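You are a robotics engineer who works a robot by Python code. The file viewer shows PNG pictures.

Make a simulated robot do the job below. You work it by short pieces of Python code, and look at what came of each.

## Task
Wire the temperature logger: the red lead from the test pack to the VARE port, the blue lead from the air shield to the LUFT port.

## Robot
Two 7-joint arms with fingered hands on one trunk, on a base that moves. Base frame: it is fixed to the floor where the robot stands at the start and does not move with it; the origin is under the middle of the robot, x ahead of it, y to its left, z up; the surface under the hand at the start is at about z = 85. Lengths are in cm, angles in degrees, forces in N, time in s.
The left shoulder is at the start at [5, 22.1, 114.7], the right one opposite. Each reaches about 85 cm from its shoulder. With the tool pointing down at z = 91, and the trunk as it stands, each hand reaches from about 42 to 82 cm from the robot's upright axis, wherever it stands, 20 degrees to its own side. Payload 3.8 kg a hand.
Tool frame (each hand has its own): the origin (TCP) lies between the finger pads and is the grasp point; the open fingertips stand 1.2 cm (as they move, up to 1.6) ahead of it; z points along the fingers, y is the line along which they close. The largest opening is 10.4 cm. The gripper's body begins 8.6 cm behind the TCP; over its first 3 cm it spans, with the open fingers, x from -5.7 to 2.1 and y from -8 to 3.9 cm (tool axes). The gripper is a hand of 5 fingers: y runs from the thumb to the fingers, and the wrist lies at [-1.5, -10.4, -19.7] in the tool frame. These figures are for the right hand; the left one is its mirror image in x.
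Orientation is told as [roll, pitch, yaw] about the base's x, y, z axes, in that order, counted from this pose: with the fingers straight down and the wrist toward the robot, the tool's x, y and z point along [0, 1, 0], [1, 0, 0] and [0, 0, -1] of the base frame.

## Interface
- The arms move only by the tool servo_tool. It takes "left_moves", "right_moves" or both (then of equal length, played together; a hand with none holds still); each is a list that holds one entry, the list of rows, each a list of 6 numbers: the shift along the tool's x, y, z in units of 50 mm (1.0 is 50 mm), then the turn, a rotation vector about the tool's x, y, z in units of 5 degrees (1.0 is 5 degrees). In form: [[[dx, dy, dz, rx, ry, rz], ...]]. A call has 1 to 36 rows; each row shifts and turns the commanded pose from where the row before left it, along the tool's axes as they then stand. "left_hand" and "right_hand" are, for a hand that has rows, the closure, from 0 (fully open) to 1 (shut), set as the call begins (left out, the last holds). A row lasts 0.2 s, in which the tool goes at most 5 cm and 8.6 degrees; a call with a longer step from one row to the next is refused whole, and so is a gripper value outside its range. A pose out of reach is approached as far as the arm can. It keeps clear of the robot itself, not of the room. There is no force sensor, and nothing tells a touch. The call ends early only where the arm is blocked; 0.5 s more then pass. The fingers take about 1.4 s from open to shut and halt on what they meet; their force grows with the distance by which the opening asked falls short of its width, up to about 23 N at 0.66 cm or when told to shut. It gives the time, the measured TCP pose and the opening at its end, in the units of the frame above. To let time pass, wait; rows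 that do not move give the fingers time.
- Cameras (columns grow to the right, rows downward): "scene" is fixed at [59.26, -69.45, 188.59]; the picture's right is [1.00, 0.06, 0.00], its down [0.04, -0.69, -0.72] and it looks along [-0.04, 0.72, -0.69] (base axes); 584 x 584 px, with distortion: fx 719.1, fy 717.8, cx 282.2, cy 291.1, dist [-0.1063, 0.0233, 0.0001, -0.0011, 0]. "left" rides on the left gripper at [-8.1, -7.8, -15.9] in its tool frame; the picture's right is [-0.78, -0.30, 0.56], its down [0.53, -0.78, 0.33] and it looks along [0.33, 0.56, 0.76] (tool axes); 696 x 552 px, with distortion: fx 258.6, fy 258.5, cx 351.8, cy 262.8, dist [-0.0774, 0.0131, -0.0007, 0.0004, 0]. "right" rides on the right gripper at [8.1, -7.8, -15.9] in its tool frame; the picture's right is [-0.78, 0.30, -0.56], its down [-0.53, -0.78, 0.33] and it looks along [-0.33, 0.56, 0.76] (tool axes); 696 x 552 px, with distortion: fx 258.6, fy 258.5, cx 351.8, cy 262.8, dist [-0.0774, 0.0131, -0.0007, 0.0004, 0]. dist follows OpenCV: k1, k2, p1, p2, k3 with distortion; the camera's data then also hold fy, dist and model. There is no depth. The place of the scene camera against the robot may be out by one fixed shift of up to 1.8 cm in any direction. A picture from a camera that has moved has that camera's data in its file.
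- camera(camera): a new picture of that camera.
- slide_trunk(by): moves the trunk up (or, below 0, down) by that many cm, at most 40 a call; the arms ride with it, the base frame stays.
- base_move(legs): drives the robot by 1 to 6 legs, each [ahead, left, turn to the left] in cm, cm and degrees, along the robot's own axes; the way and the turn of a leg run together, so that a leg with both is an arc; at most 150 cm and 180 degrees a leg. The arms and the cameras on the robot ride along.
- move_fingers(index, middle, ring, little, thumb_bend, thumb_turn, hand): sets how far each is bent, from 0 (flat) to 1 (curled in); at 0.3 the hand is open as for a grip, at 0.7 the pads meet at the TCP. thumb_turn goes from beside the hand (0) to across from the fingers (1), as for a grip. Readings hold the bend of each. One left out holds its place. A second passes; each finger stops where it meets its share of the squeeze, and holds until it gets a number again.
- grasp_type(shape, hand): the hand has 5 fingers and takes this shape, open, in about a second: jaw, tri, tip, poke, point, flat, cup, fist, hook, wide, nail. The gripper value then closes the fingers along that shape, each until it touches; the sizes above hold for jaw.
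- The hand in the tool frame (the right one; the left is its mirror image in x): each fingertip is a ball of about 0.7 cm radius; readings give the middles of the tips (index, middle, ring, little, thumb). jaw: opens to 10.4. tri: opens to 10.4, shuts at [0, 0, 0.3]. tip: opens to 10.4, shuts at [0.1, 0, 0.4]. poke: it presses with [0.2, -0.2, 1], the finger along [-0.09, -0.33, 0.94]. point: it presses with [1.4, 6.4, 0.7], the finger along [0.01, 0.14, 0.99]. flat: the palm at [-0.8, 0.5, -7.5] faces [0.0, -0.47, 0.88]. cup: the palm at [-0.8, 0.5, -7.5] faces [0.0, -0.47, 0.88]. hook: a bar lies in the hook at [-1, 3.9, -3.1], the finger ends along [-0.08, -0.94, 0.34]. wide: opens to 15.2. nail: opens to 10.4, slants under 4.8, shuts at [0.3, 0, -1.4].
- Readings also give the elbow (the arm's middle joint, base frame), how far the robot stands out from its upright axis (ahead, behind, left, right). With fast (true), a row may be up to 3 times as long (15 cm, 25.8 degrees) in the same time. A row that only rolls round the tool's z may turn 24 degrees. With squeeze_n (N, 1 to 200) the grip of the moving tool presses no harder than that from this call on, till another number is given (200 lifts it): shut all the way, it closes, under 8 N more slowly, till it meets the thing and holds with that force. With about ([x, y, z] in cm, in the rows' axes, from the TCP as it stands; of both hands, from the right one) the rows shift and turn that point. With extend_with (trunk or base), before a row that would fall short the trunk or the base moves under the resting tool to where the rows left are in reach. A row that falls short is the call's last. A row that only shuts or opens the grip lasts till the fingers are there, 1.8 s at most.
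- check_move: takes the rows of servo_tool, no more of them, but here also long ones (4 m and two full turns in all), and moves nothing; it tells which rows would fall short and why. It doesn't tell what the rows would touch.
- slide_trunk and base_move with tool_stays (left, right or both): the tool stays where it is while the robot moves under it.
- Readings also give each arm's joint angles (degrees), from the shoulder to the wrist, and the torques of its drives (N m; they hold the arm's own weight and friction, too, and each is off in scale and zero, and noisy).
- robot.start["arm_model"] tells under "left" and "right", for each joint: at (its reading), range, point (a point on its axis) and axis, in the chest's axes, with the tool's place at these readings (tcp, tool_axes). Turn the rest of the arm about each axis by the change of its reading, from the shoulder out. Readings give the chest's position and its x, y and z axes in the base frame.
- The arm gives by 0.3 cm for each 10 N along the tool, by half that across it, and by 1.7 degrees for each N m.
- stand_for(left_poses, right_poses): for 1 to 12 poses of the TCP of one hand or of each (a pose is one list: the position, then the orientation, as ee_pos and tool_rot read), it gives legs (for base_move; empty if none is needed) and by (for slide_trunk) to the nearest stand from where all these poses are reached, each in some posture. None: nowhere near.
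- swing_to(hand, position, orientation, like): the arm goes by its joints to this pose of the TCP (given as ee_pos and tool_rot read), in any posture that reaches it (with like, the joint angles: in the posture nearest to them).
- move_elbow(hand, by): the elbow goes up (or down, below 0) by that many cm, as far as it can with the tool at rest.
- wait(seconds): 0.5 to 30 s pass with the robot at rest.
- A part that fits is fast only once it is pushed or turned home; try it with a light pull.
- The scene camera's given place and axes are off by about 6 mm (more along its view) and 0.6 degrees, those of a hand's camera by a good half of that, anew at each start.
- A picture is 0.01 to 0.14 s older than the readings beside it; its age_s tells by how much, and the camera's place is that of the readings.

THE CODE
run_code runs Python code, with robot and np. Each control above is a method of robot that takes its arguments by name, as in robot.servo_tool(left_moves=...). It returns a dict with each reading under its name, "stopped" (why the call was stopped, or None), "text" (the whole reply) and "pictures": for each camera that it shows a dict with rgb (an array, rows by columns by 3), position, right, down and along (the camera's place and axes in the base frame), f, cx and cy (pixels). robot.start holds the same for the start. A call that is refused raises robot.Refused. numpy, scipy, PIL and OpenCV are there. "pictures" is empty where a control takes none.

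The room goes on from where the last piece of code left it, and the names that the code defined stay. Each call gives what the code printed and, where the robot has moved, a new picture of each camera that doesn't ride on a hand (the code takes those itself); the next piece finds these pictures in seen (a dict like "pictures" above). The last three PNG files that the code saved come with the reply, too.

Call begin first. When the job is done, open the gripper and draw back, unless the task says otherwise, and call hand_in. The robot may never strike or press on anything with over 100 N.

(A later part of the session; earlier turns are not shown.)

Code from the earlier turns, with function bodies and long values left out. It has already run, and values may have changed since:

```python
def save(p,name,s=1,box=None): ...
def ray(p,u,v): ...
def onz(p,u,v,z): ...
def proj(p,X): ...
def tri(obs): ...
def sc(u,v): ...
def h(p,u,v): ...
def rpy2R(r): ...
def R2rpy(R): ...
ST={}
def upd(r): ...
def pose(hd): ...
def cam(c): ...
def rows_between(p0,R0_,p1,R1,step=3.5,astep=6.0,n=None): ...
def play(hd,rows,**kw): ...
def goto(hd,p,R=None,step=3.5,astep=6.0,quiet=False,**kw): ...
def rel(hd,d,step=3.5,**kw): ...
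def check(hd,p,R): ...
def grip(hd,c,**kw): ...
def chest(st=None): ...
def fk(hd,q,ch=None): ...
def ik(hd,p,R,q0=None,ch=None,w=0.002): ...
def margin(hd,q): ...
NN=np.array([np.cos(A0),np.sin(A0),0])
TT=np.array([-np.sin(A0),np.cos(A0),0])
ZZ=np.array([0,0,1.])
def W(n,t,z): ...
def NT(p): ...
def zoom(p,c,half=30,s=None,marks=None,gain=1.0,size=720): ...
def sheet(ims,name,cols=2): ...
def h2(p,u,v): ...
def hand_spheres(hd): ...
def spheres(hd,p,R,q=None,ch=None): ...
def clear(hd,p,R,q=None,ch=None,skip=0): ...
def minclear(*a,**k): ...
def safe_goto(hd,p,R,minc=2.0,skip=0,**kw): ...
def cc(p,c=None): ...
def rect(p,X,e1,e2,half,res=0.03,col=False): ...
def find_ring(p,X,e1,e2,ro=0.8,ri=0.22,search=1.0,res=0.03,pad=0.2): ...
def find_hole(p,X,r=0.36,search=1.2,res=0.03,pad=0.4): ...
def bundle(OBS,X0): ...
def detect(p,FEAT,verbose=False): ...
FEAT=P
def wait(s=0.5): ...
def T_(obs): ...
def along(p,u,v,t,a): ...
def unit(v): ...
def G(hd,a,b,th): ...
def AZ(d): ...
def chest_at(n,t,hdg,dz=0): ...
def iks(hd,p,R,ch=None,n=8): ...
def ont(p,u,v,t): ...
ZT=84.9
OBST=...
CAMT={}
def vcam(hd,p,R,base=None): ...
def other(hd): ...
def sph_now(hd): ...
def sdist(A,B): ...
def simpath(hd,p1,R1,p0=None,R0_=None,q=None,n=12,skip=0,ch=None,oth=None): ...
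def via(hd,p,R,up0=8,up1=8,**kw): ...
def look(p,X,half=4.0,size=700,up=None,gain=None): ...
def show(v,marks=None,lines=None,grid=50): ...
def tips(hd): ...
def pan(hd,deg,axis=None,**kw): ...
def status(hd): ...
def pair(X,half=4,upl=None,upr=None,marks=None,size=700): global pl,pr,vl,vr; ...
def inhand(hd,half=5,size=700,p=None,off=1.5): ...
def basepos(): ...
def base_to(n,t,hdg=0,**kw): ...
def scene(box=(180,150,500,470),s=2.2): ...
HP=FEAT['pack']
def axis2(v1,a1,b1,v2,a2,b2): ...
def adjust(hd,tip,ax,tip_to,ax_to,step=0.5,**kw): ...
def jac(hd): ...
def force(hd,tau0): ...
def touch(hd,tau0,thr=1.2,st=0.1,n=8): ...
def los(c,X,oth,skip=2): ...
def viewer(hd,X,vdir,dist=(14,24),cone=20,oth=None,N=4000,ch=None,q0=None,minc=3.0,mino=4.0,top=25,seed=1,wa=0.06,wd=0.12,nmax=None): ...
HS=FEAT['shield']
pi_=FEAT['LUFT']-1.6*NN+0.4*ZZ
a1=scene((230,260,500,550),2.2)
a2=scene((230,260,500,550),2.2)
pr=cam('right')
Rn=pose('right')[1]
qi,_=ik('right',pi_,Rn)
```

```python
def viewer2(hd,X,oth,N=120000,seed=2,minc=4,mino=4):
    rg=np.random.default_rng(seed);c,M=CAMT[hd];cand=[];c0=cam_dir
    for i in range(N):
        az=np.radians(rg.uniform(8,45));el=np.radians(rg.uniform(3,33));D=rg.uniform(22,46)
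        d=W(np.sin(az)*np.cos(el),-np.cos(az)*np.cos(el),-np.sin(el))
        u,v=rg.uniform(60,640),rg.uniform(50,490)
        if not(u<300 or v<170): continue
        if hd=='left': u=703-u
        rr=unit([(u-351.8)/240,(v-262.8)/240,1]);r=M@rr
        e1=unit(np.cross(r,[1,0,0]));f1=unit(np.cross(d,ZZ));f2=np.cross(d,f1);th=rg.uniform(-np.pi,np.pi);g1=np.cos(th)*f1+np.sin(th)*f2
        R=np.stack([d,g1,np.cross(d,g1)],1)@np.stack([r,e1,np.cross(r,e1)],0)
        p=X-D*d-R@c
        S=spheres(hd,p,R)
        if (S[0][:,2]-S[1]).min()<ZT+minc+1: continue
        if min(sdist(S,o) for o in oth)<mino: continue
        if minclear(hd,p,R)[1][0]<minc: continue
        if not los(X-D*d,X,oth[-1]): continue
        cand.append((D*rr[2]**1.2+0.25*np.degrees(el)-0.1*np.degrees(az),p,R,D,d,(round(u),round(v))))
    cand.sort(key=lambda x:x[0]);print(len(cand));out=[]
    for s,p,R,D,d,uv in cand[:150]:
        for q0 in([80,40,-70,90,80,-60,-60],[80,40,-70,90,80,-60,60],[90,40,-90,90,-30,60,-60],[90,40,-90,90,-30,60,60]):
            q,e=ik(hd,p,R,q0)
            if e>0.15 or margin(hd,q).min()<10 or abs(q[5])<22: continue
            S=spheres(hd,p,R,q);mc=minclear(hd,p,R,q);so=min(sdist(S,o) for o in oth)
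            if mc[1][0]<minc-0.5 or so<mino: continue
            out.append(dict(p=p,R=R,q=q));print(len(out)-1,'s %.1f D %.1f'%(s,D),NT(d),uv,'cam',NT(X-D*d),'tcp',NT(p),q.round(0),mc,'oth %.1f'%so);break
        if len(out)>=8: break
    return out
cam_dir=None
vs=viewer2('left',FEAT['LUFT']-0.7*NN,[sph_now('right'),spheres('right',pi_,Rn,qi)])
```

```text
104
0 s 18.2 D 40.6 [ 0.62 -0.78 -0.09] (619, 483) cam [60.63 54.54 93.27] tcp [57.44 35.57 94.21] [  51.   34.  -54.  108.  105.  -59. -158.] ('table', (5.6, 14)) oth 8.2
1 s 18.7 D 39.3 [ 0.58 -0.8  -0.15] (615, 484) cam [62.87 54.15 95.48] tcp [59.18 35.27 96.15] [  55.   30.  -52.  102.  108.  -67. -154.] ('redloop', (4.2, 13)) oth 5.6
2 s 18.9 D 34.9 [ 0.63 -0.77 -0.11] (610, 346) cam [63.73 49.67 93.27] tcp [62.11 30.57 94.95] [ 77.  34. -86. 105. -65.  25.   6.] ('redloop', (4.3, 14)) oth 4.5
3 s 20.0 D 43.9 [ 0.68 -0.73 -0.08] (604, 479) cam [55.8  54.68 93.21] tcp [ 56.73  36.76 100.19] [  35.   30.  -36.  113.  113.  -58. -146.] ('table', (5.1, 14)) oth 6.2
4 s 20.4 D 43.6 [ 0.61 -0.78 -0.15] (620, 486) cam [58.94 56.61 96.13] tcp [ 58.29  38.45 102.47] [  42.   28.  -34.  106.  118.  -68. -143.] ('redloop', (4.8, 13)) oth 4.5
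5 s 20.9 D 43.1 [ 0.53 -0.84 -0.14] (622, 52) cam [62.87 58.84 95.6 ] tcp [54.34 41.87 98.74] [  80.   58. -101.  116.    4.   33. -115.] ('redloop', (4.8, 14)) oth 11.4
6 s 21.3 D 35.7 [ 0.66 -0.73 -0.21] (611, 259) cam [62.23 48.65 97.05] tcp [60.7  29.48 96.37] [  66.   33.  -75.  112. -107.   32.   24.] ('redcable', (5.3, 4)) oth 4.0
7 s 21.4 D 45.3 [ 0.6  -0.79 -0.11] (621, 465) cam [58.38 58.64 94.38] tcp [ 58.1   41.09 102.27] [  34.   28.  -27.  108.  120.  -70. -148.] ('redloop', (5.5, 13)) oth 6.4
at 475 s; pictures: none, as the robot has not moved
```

```python
v=vs[0];pv=v['p']+W(0,0,1.5);pa=pv+W(0,20,16)
qa,e=ik('left',pa,v['R'],v['q']);print(qa.round(0),e)
q0=np.array(ST['left_joint angles']);way=[]
for f in np.linspace(0,1,6)[1:]:
    qq=q0+(qa-q0)*f;t_,T__,_=fk('left',qq);way.append((t_,T__));print(NT(t_),minclear('left',t_,T__,qq),round(sdist(spheres('left',t_,T__,qq),sph_now('right')),1))
print(simpath('left',pv+W(-1,16,1),v['R'],pa,v['R'],qa),simpath('left',pv,v['R'],pv+W(-1,16,1),v['R'],v['q']))
```

```text
[  56.   59.  -27.  112.  135.  -82. -156.] 0.0005671454669954331
[ 63.47  69.76 114.02] ('wallL', (10.2, 16)) 28.0
[ 62.42  66.83 111.13] ('redloop', (9.3, 0)) 23.9
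[ 61.44  63.02 109.51] ('redloop', (9.1, 1)) 22.0
[ 59.85  58.79 109.58] ('redloop', (9.8, 1)) 19.7
[ 57.44  55.57 111.71] ('redloop', (12.9, 3)) 18.4
(array([  35.06,   54.13,  -29.44,  115.07,  121.07,  -73.8 , -169.  ]), 0.0, ('table', (8.1, 14))) (array([  50.48,   32.73,  -50.57,  109.1 ,  103.55,  -62.  , -155.17]), 0.0, ('table', (6.7, 16)))
at 475 s; pictures: none, as the robot has not moved
```

```python
ok=True
for t_,T__ in way:
    if not safe_goto('left',t_,T__,minc=4,quiet=True): ok=False;break
print(ST['left_joint angles'])
if ok: ok=safe_goto('left',pv+W(0,5,3),v['R'],minc=4,step=2)
if ok: ok=safe_goto('left',pv,v['R'],minc=4,step=1.5)
wait()
sheet(pair(FEAT['LUFT']-3.6*NN+ZZ,5.5,upr=-TT),'a.png')
```

```text
left at [ 43.35  67.17 111.56] [77.9, 24.5, -148.2] err [ 0.24 -0.13 -0.15] 0.3 q [65.6, 65.6, -40.8, 111.7, 141.8, -76.8, -162.1] w 3.03
[65.6, 65.6, -40.8, 111.7, 141.8, -76.8, -162.1]
left at [46.26 52.88 98.79] [78.1, 24.3, -148.6] err [-0.3   0.18  0.08] 0.3 q [54.1, 43.4, -50.1, 112.9, 114.7, -62.3, -158.3] w 3.03
left at [47.89 47.73 95.72] [77.4, 24.6, -148.5] err [ 0.18 -0.1   0.01] 0.5 q [55.2, 35.4, -56.6, 108.6, 107.6, -57.7, -156.5] w 3.03
at 489 s; pictures: scene, a.png
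```

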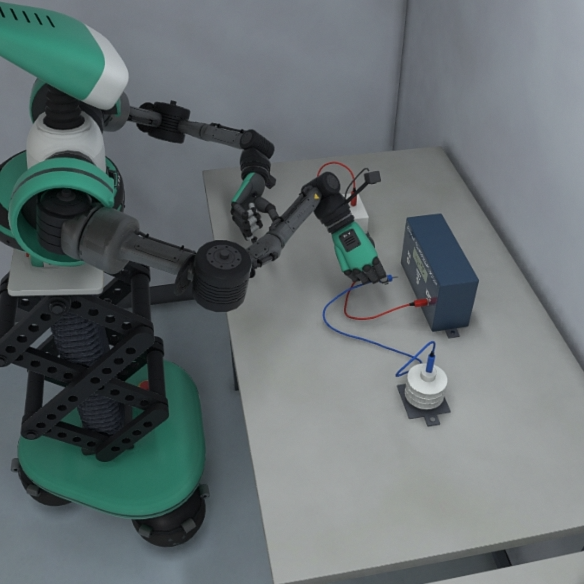

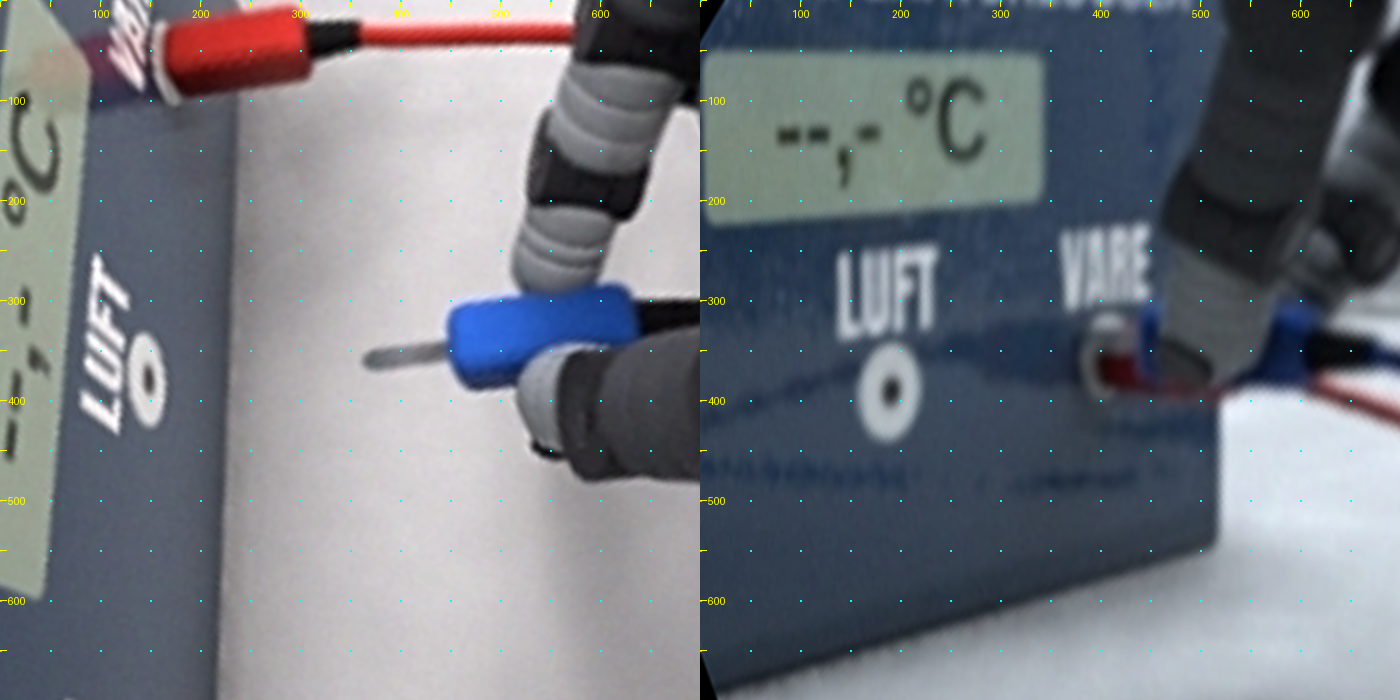

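```python
rel('right',W(2.0,0,-1.1),step=0.5);wait();status('right')
sheet(pair(FEAT['LUFT']-2.7*NN+0.2*ZZ,4,upr=-TT),'a.png')
```

```text
[80.85 22.78 90.48] [30.4, -0.2, -76.7] w 0.72 [0.08, 0.84, 0.39] [0.1, -1.35, 0.29] [17.5, 0.66, 8.06, 1.13, -0.73, -0.32, 0.02]
at 491 s; pictures: scene, a.png
```

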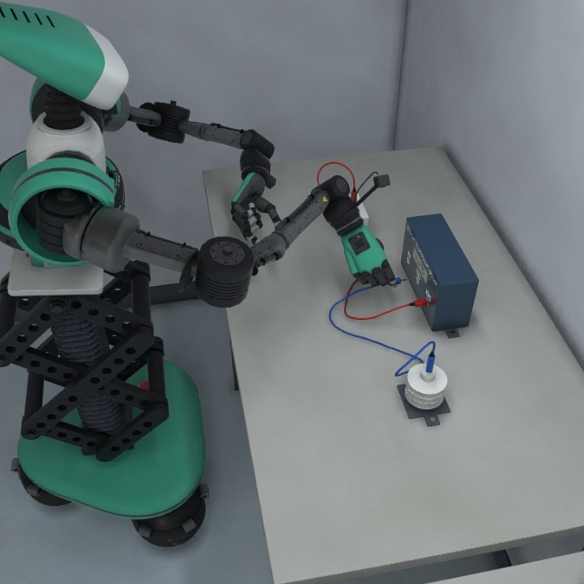

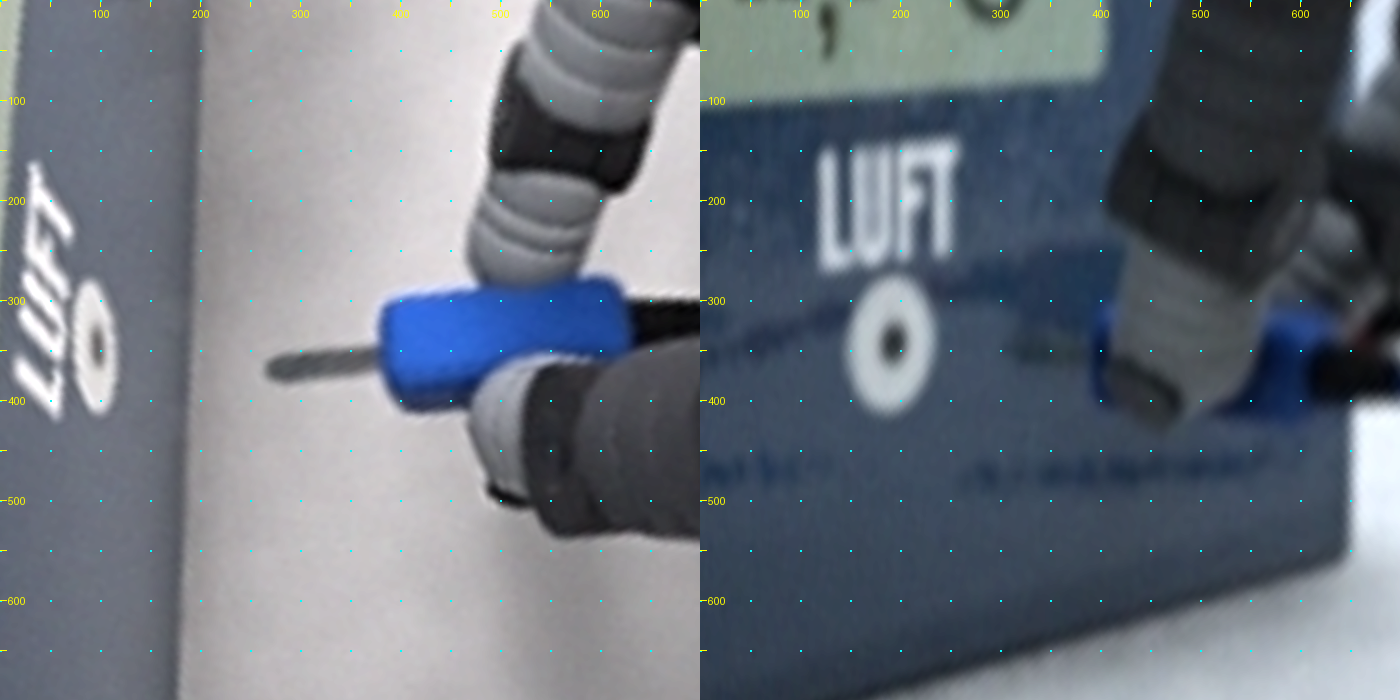

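```python
port,e=tri([(vr,96,347),(vl,191,343)]);tip,e2=tri([(vr,265,370),(vl,315,348)])
ax=axis2(vr,(275,369),(670,323),vl,(320,348),(650,373))
print(NT(port),e,NT(tip-port),e2,NT(ax),NT(tip-pose('right')[0]))
adjust('right',tip,ax,port-1.2*NN,NN);wait();status('right')
sheet(pair(port-1.7*NN,3,upr=-TT),'a.png')
```

```text
[86.6  22.23 89.6 ] [0.2, 0.2] [-2.16  0.48  0.14] [0.25, 0.25] [ 1.    0.04 -0.01] [ 3.6  -0.07 -0.74]
[81.74 22.36 90.21] [30.8, -0.2, -79.1] w 0.97 [0.17, 0.9, 0.36] [0.1, -1.35, 0.29] [18.18, 0.81, 7.79, 1.0, -0.75, -0.3, 0.06]
at 493 s; pictures: scene, a.png
```

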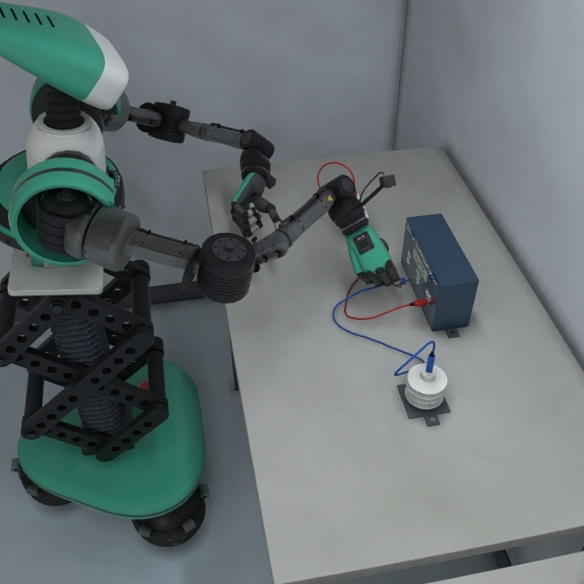

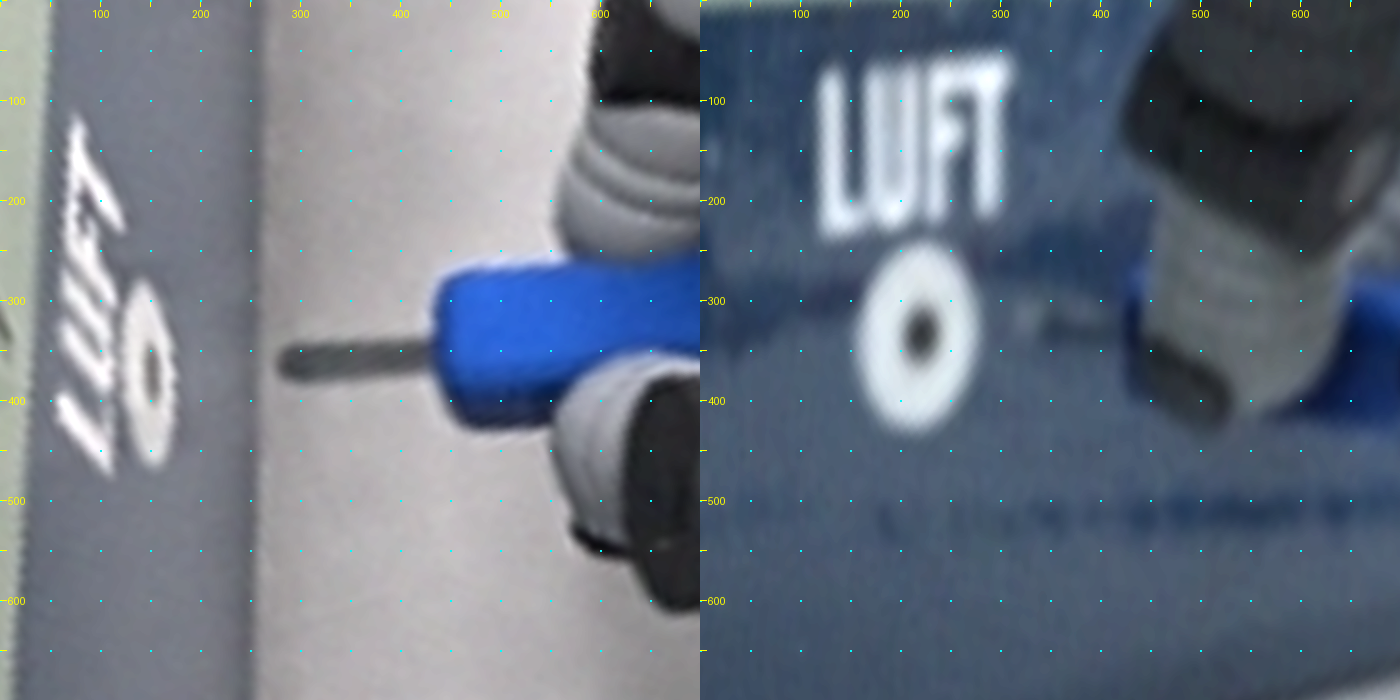

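```python
port,e=tri([(vr,150,374),(vl,218,336)]);tip,e2=tri([(vr,278,364),(vl,318,323)])
print(NT(port),e,NT(tip-port),e2)
d=port-tip;dn=d@NN;d-=NN*dn
rel('right',d+(dn-0.35)*NN,step=0.25);wait();status('right')
tau0=np.array(ST['right_joint torques'])
sheet(pair(port-1.0*NN,2.2,upr=-TT),'a.png')
```

```text
[86.56 22.21 89.58] [0.15, 0.15] [-1.19  0.1   0.21] [0.15, 0.15]
[82.77 22.48 90.09] [30.8, -0.2, -79.1] w 0.97 [0.17, 0.9, 0.36] [0.1, -1.35, 0.29] [18.0, 0.68, 7.74, 0.81, -0.76, -0.29, 0.07]
at 494 s; pictures: scene, a.png
```

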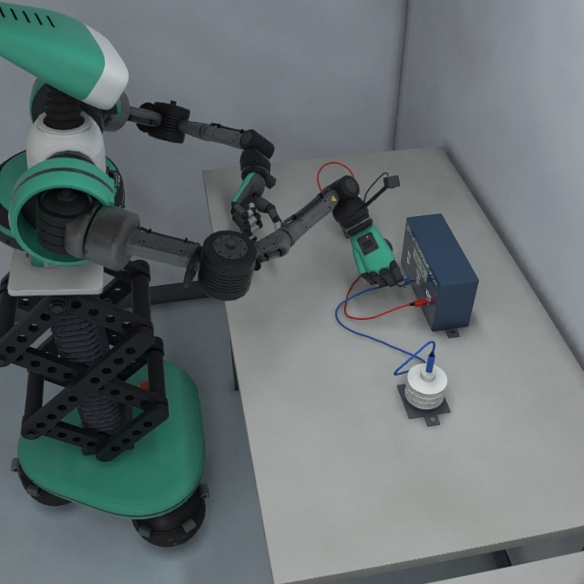

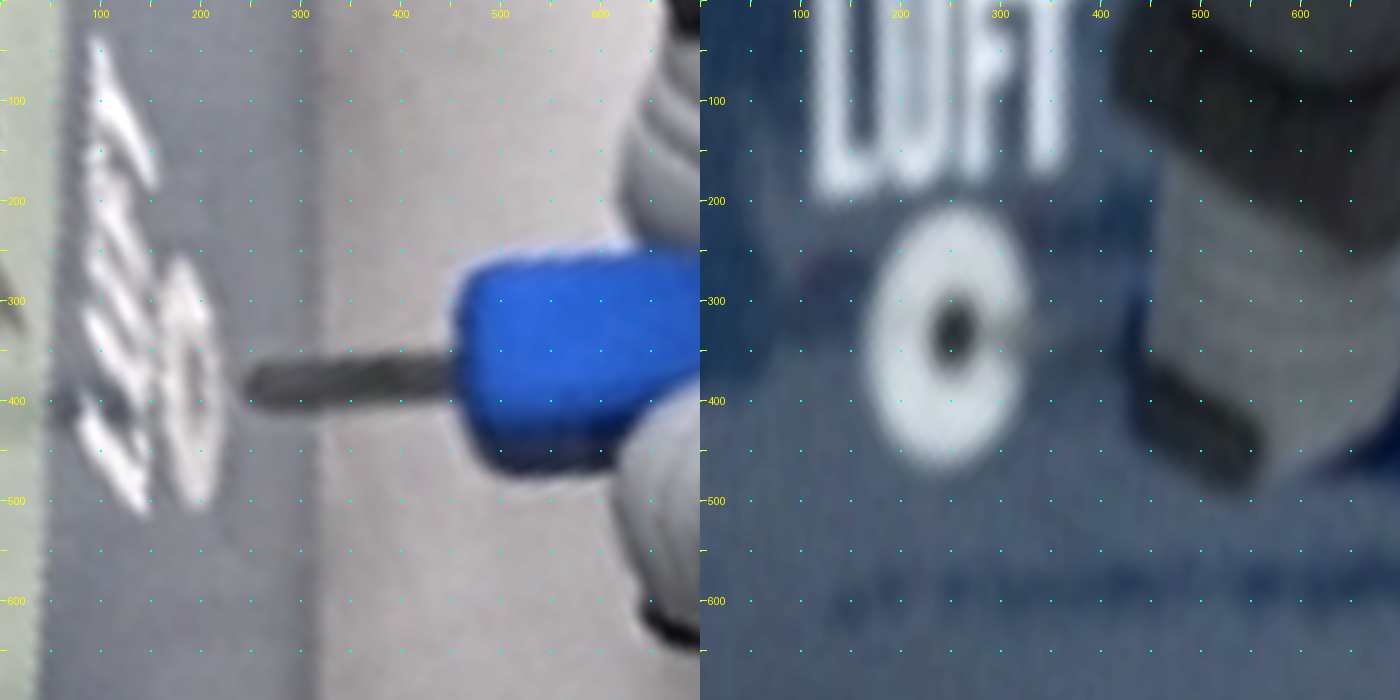

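```python
rel('right',W(0.15,-0.06,-0.02),step=0.1);wait();print(force('right',tau0),NT(pose('right')[0]))
for i in range(4):
    rel('right',0.18*NN,step=0.1);wait();F=force('right',tau0);print(F,NT(pose('right')[0]))
    if F[0]<-3.5: break
sheet(pair(port-1.0*NN,2.2,upr=-TT),'a.png')
```

```text
[-0.11  0.05 -0.04] [82.78 22.23 89.98]
[ 0.37 -0.17 -0.46] [83.06 22.23 89.98]
[-0.19  0.24 -0.08] [83.26 22.12 90.01]
[-1.26  0.45 -0.34] [83.37 22.25 90.11]
[-2.38  0.81 -0.24] [83.5  22.14 90.03]
at 500 s; pictures: scene, a.png
```

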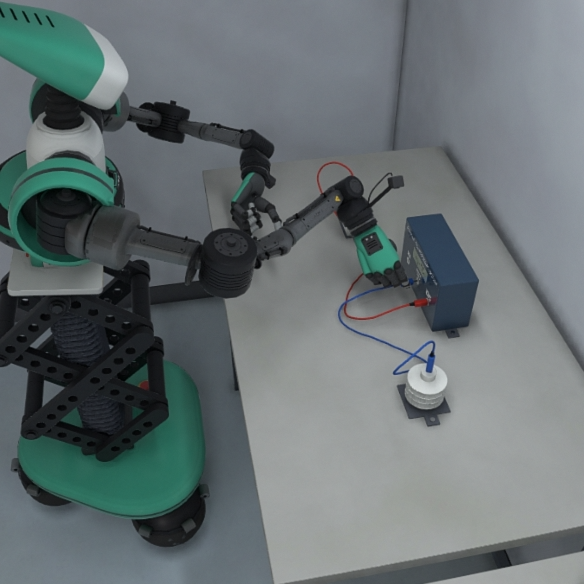

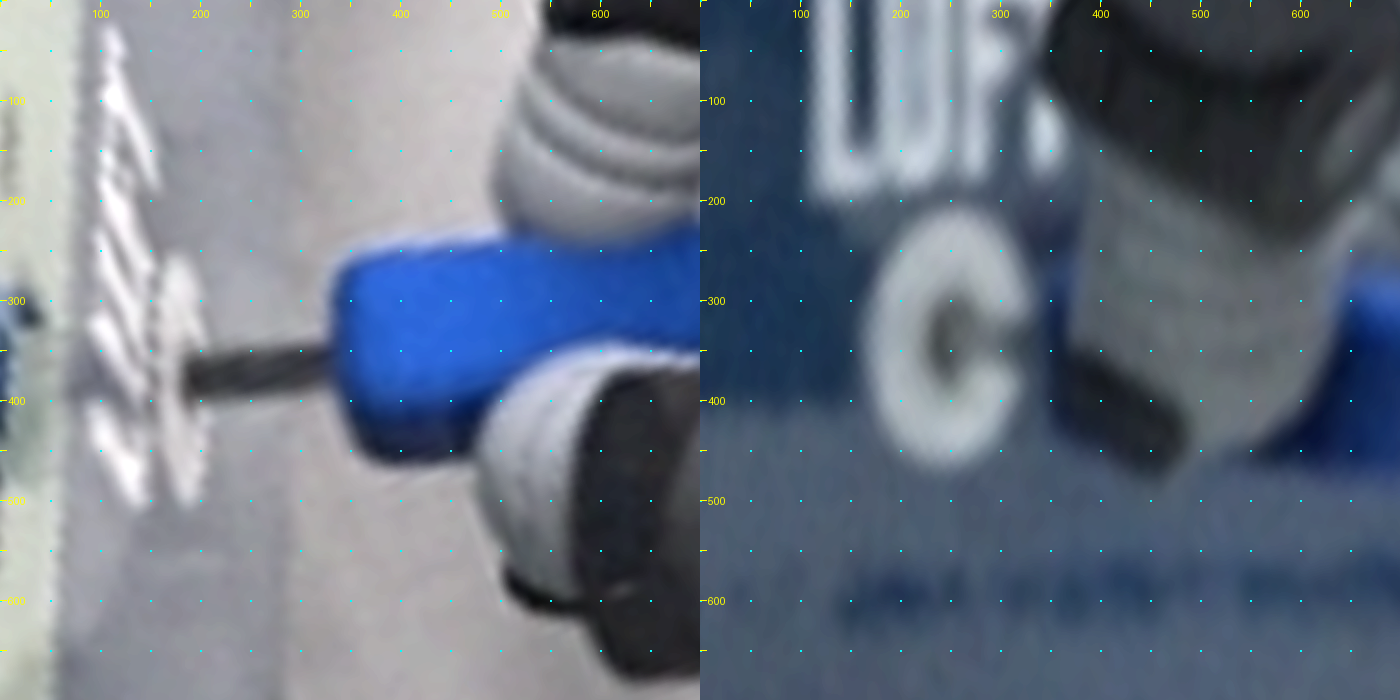

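```python
for i in range(11):
    rel('right',0.16*NN+(0.03*TT if i<2 else 0),step=0.1);wait();F=force('right',tau0);print(F,NT(pose('right')[0]))
    if F[0]<-12.5: break
sheet(pair(port-1.0*NN,2.2,upr=-TT),'a.png')
```

```text
[-2.21  0.49 -0.1 ] [83.72 22.18 90.09]
[-2.93  0.14 -0.13] [83.93 22.41 89.97]
[-3.94  0.25  0.07] [83.9  22.34 90.05]
[-6.29  0.85  0.58] [84.   22.18 90.2 ]
[-7.78  0.7   0.33] [84.11 22.18 90.12]
[-8.86  0.09 -0.03] [84.21 22.27 90.13]
[-6.97  0.27 -0.12] [84.43 22.31 90.12]
[-8.68  1.28 -0.11] [84.51 22.24 90.09]
[-10.18   1.31  -0.84] [84.62 22.3  89.96]
[-12.85   0.69   0.12] [84.69 22.21 90.09]
at 512 s; pictures: scene, a.png
```

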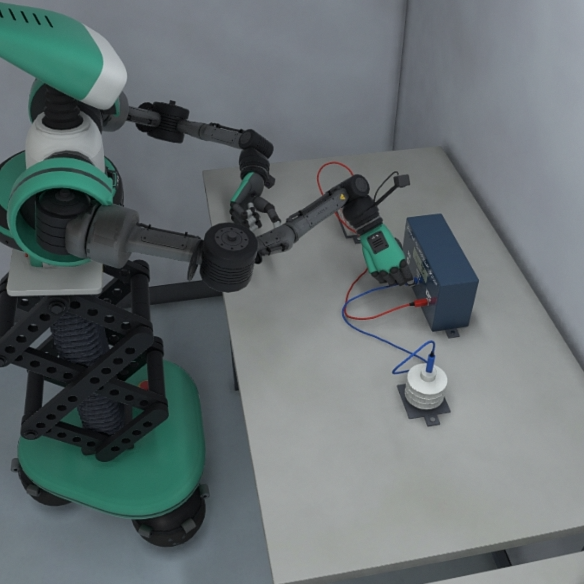

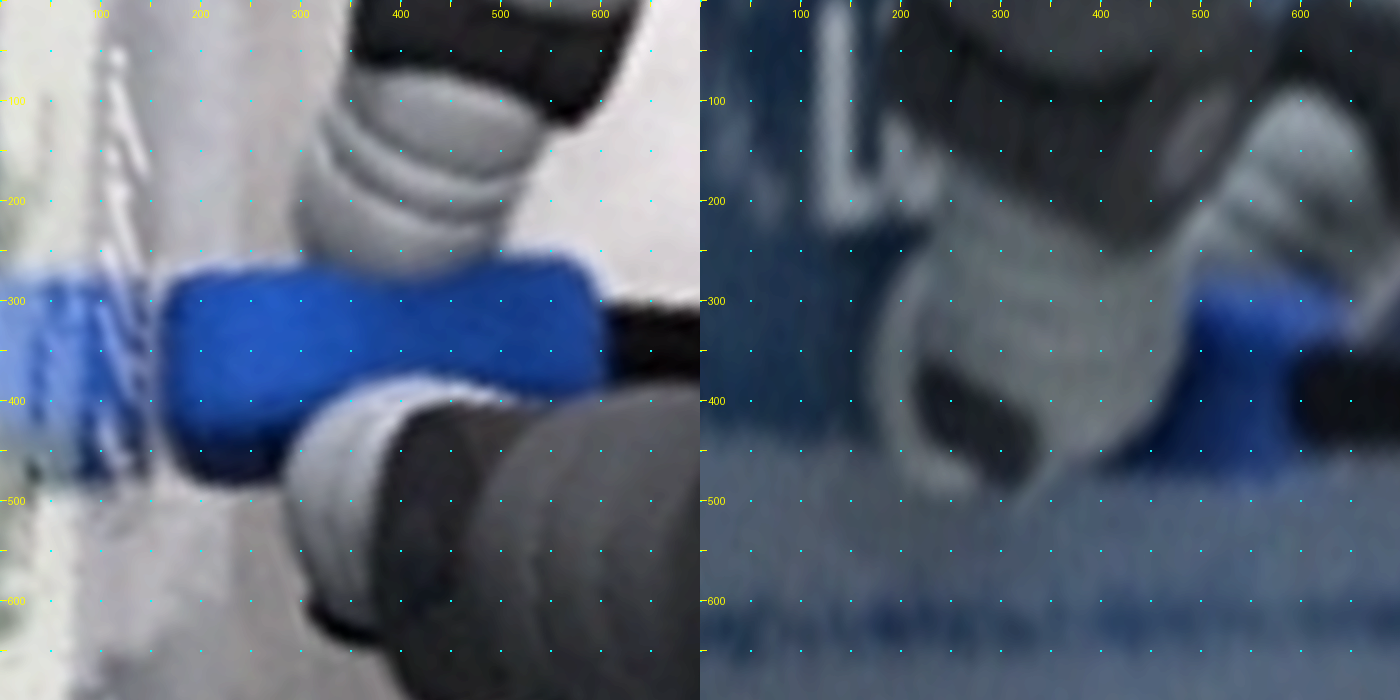

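```python
ims=pair(port-1.0*NN,2.2,upr=-TT,size=500)[:1]
for i in range(16):
    rel('right',-0.1*NN,step=0.1);wait();F=force('right',tau0);print(F,NT(pose('right')[0]))
    if F[0]>2.0: break
ims+=pair(port-1.0*NN,2.2,upr=-TT,size=500)[:1]
for i in range(10):
    rel('right',0.1*NN,step=0.1);wait();F=force('right',tau0);print(F,NT(pose('right')[0]))
    if F[0]<-6.0: break
rel('right',-0.25*NN,step=0.1);wait();print(force('right',tau0))
grip('right',0.74);wait();status('right')
ims+=pair(port-1.0*NN,2.2,upr=-TT,size=500)[:1]
sheet(ims,'a.png',3)
```

```text
[-11.48   1.28   0.35] [84.68 22.21 90.08]
[-11.07   1.55  -0.67] [84.66 22.21 90.1 ]
[-8.97  2.57 -0.87] [84.61 22.19 90.16]
[-7.24  1.71 -0.52] [84.59 22.21 90.15]
[-4.62  2.1  -0.99] [84.53 22.27 90.04]
[-4.07  2.   -1.25] [84.53 22.27 90.04]
[-0.84  1.73 -0.76] [84.48 22.28 90.02]
[ 1.96  1.51 -0.58] [84.39 22.36 90.04]
[ 2.4   0.74 -1.05] [84.38 22.38 90.04]
[ 2.57  0.89 -0.05] [84.38 22.37 90.02]
[-0.91  0.35  0.74] [84.6  22.29 90.03]
[-0.52  0.2   0.11] [84.6  22.31 90.02]
[-2.99  0.44 -0.55] [84.63 22.3  90.07]
[-3.42  0.24  0.35] [84.66 22.32 90.05]
[-4.74  0.42  0.1 ] [84.68 22.32 90.05]
[-7.37  0.55  1.02] [84.58 22.27 90.13]
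[-3.9   1.57  0.01]
[84.74 22.28 90.06] [30.9, -0.1, -79.2] w 2.73 [0.0, 2.08, 0.42] [0.03, -2.21, 0.29] [18.82, 0.3, 7.27, 0.77, -0.75, -0.27, 0.02]
at 534 s; pictures: scene, a.png
```

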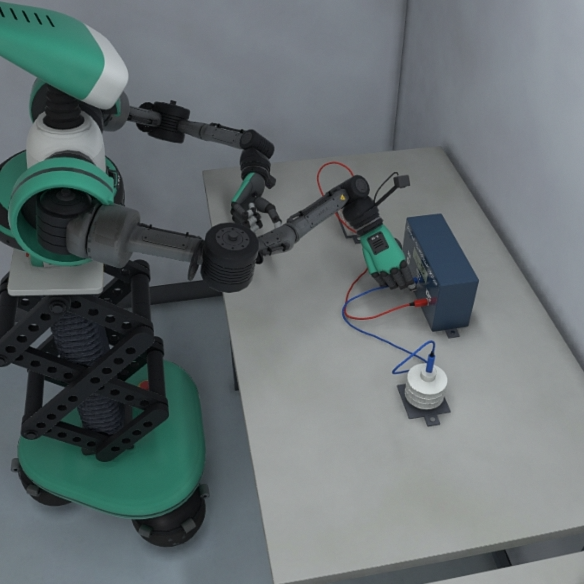

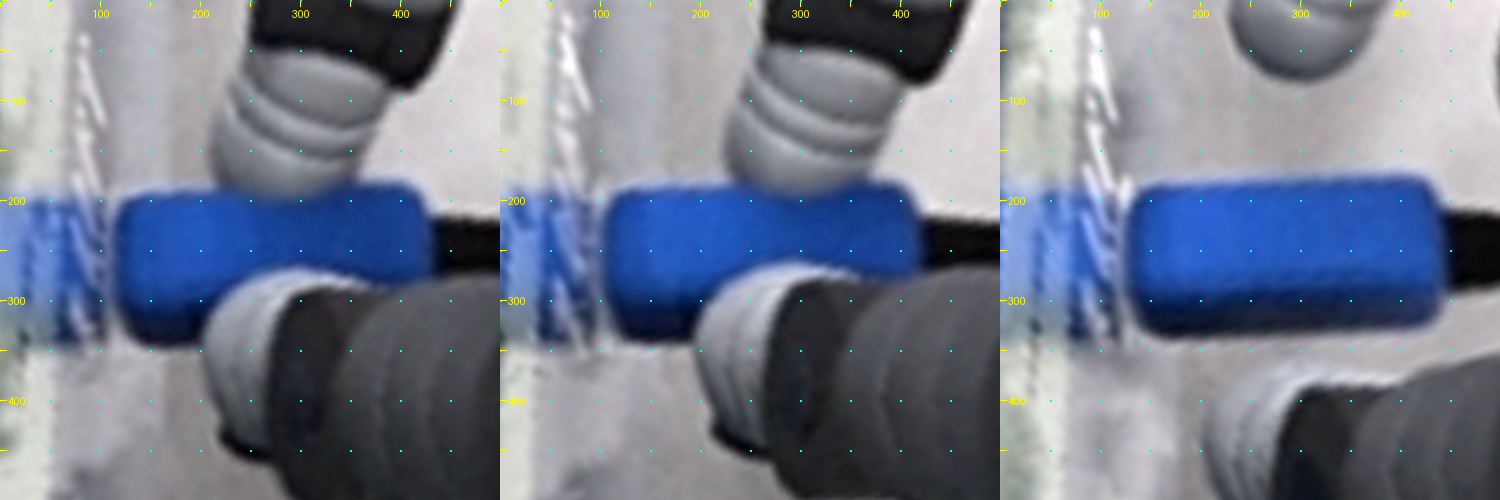

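```python
rel('right',W(-1.0,0,2.5),step=0.5)
rel('right',W(-3,0,4),step=1.0);wait()
X=(FEAT['LUFT']+FEAT['VARE'])/2-1.5*NN
ims=pair(X,7,upr=-TT)
ims.append(show(look(pr,HS+3*ZZ,8)))
p,R=pose('left');safe_goto('left',p+W(-2,6,1),R,minc=3)
pan('left',28,minc=3);wait()
pl=cam('left');ims.append(show(look(pl,HP+2*ZZ,5)))
sheet(ims,'a.png')
```

```text
left at [44.57 53.3  96.78] [77.6, 24.6, -148.4] err [0.28 0.07 0.1 ] 0.1 q [49.9, 46.6, -50.0, 116.4, 113.5, -60.4, -159.7] w 3.03
at 540 s; pictures: scene, a.png
```

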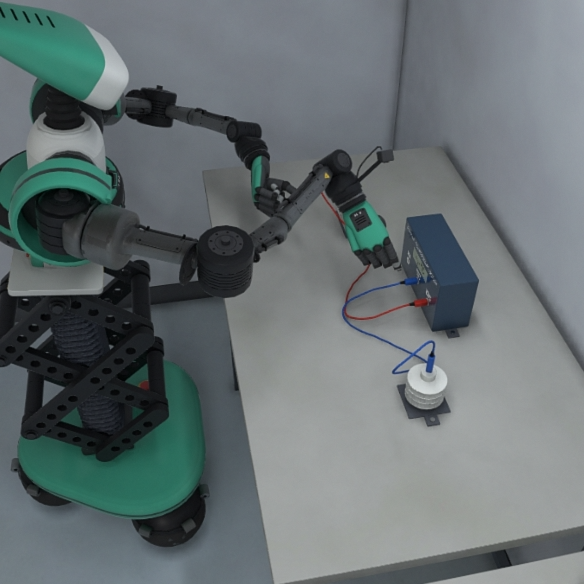

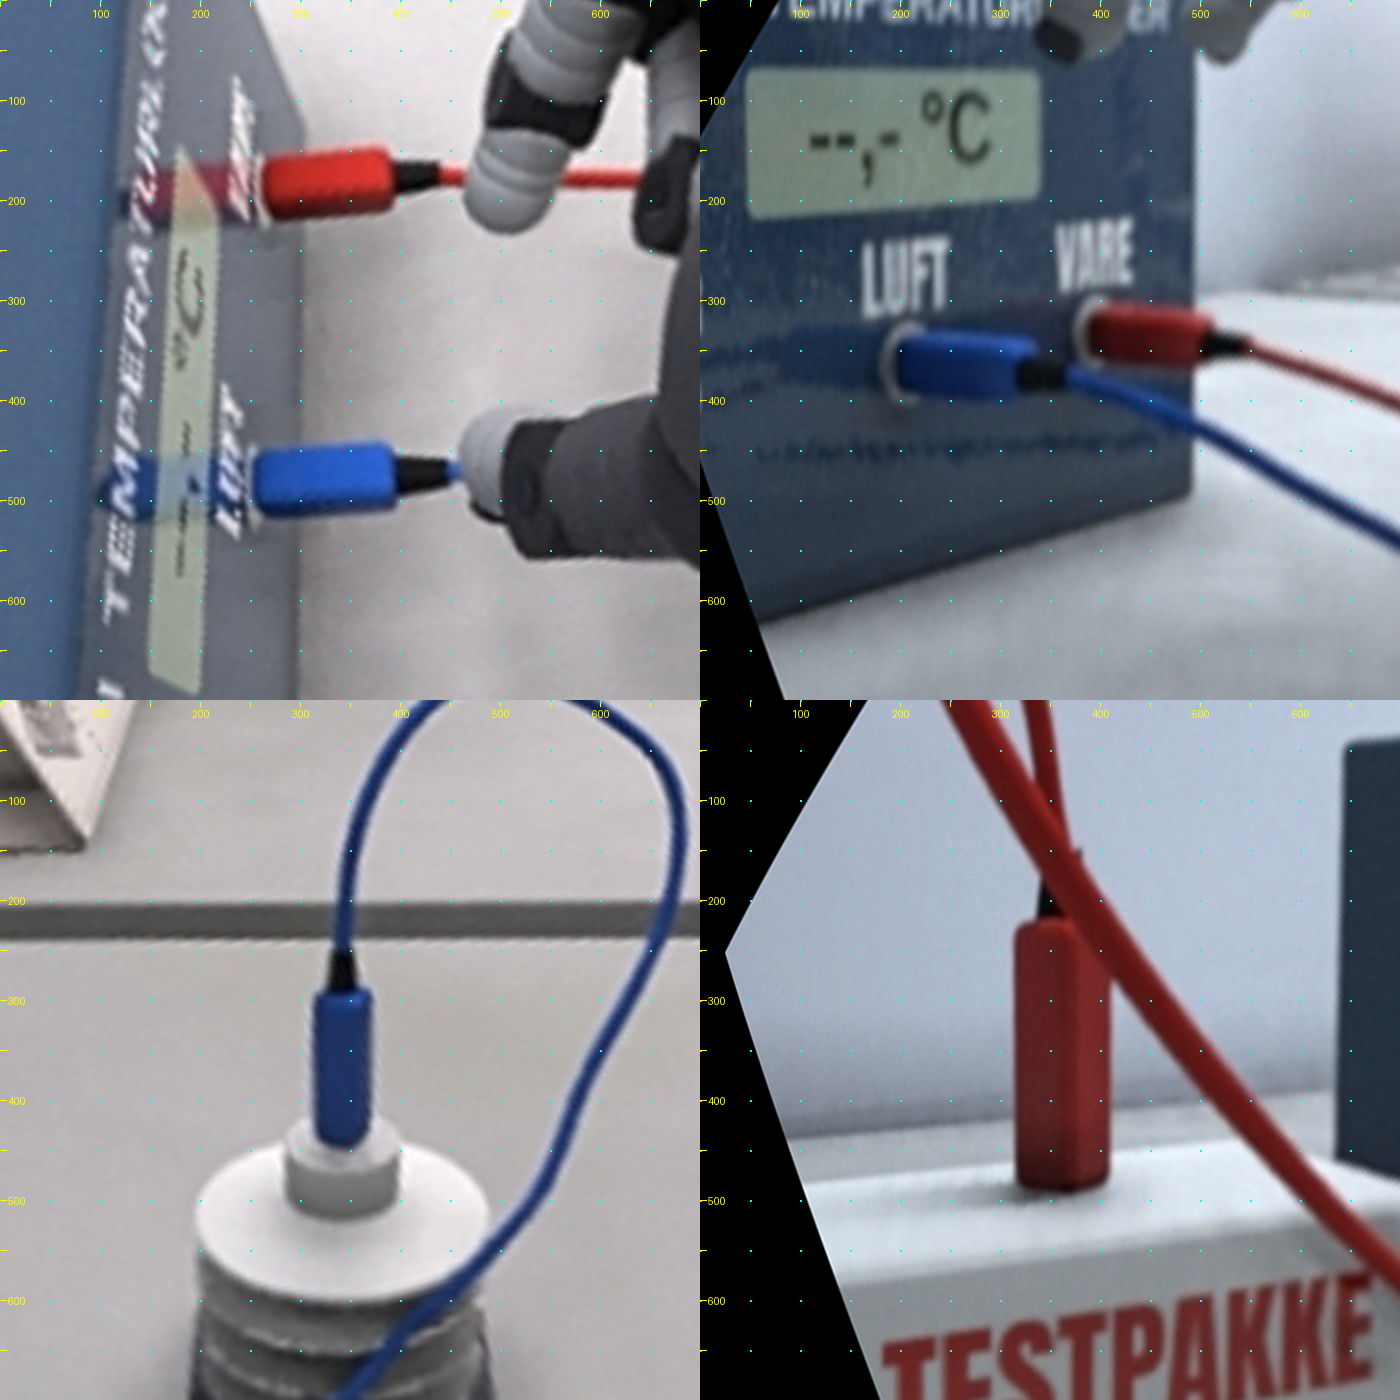

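```python
p,R=pose('left');r1=safe_goto('left',p+W(-4,8,3),R,minc=3)
p,R=pose('left');r1=safe_goto('left',p+W(0,6,14),R,minc=3)
p,R=pose('right');r2=safe_goto('right',p+W(0,-4,14),R,minc=2)
if r1 and r2:
    grip('left',0.0,squeeze_n=200);grip('right',0.0,squeeze_n=200)
    base_to(-8,40)
wait(3)
pr=cam('right');pl=cam('left')
print(clear('left',*pose('left'),ST['left_joint angles']));print(clear('right',*pose('right'),ST['right_joint angles']))
scene((280,140,520,450),4).save('a.png')
```

```text
left at [47.4  62.88 99.59] [77.5, 24.7, -120.6] err [-0.2  -0.04 -0.08] 0.2 q [46.4, 66.1, -44.5, 128.4, 105.9, -39.1, -139.6] w 3.03
left at [ 46.29  68.72 113.57] [77.4, 24.7, -120.6] err [ 0.27  0.   -0.02] 0.1 q [58.2, 72.2, -30.5, 124.7, 124.1, -55.0, -135.6] w 3.03
right at [ 74.38  36.4  110.56] [30.9, -0.1, -79.1] err [-0.03  0.04  0.13] 0.1 q [102.1, 33.5, -75.8, 78.3, 40.6, -111.0, 131.0] w 2.73
base [-8.54 39.75 -0.4 ] L [ 37.77  50.93 113.6 ] R [ 57.52  12.78 110.45]
{'table': (28.6, 0), 'table2': (87.1, 0), 'logger': (52.6, 1), 'pack': (43.5, 1), 'shield': (65.5, 0), 'wall': (74.1, 1), 'sign': (94.9, 0), 'stuff': (109.4, 0), 'redloop': (32.4, 1), 'redjack': (51.5, 0), 'redcable': (34.8, 1), 'wallL': (16.0, 16), 'blueloop': (62.7, 0), 'redlow': (40.0, 1)}
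{'table': (24.5, 1), 'table2': (45.6, 16), 'logger': (30.4, 1), 'pack': (39.0, 3), 'shield': (26.7, 0), 'wall': (54.6, 14), 'sign': (49.9, 4), 'stuff': (62.8, 16), 'redloop': (34.1, 5), 'redjack': (23.7, 1), 'redcable': (23.5, 1), 'wallL': (82.8, 13), 'blueloop': (19.6, 0), 'redlow': (32.5, 1)}
at 562 s; pictures: scene, a.png
```

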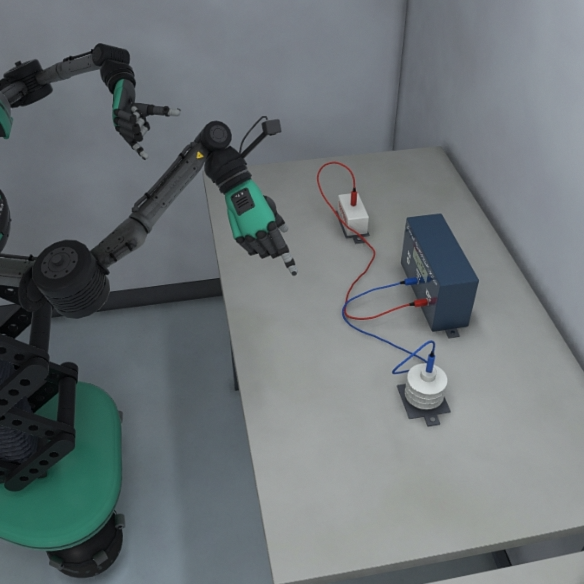

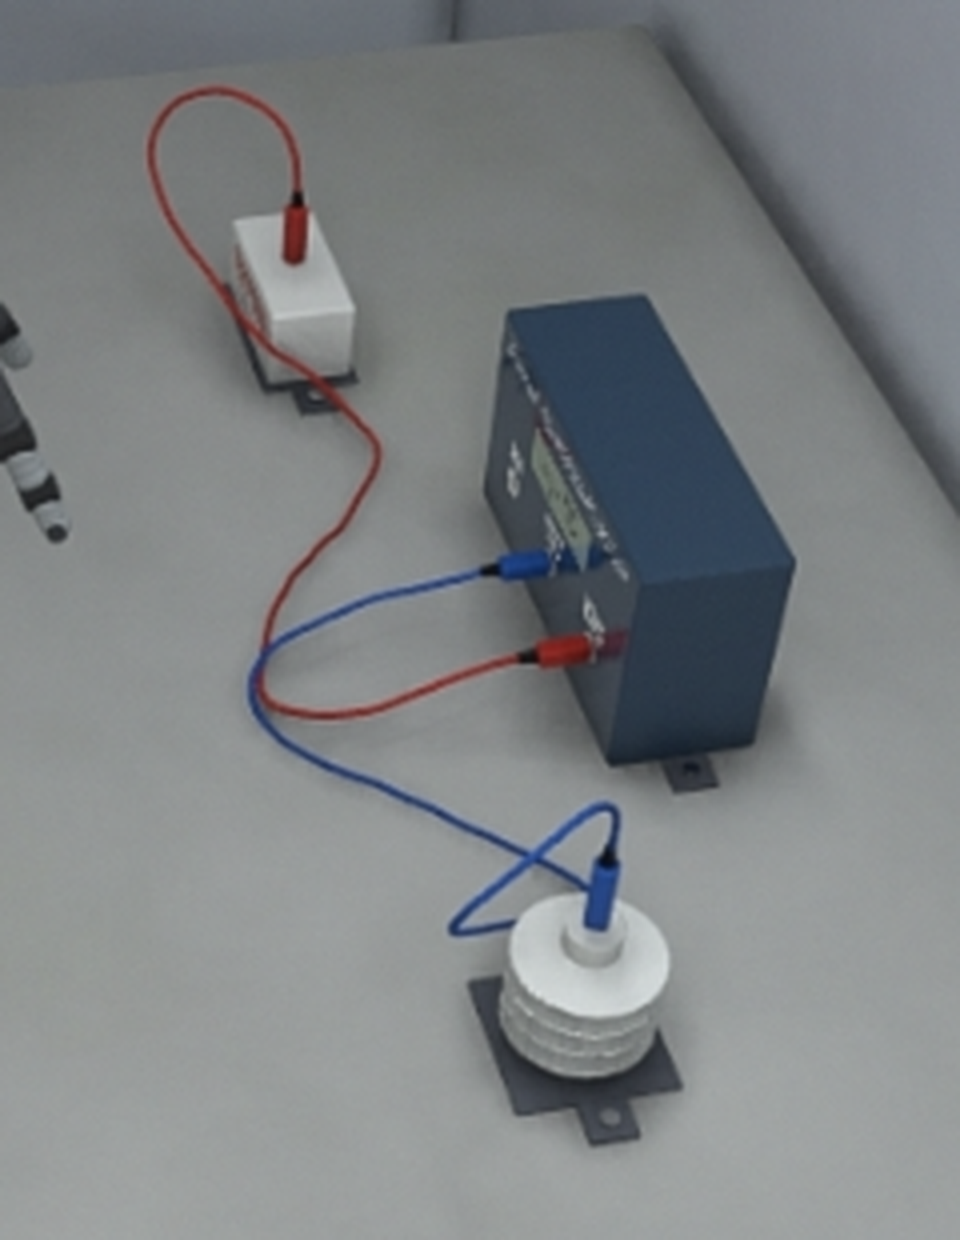

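Request:
hand_in()

```text
Handed in.
```

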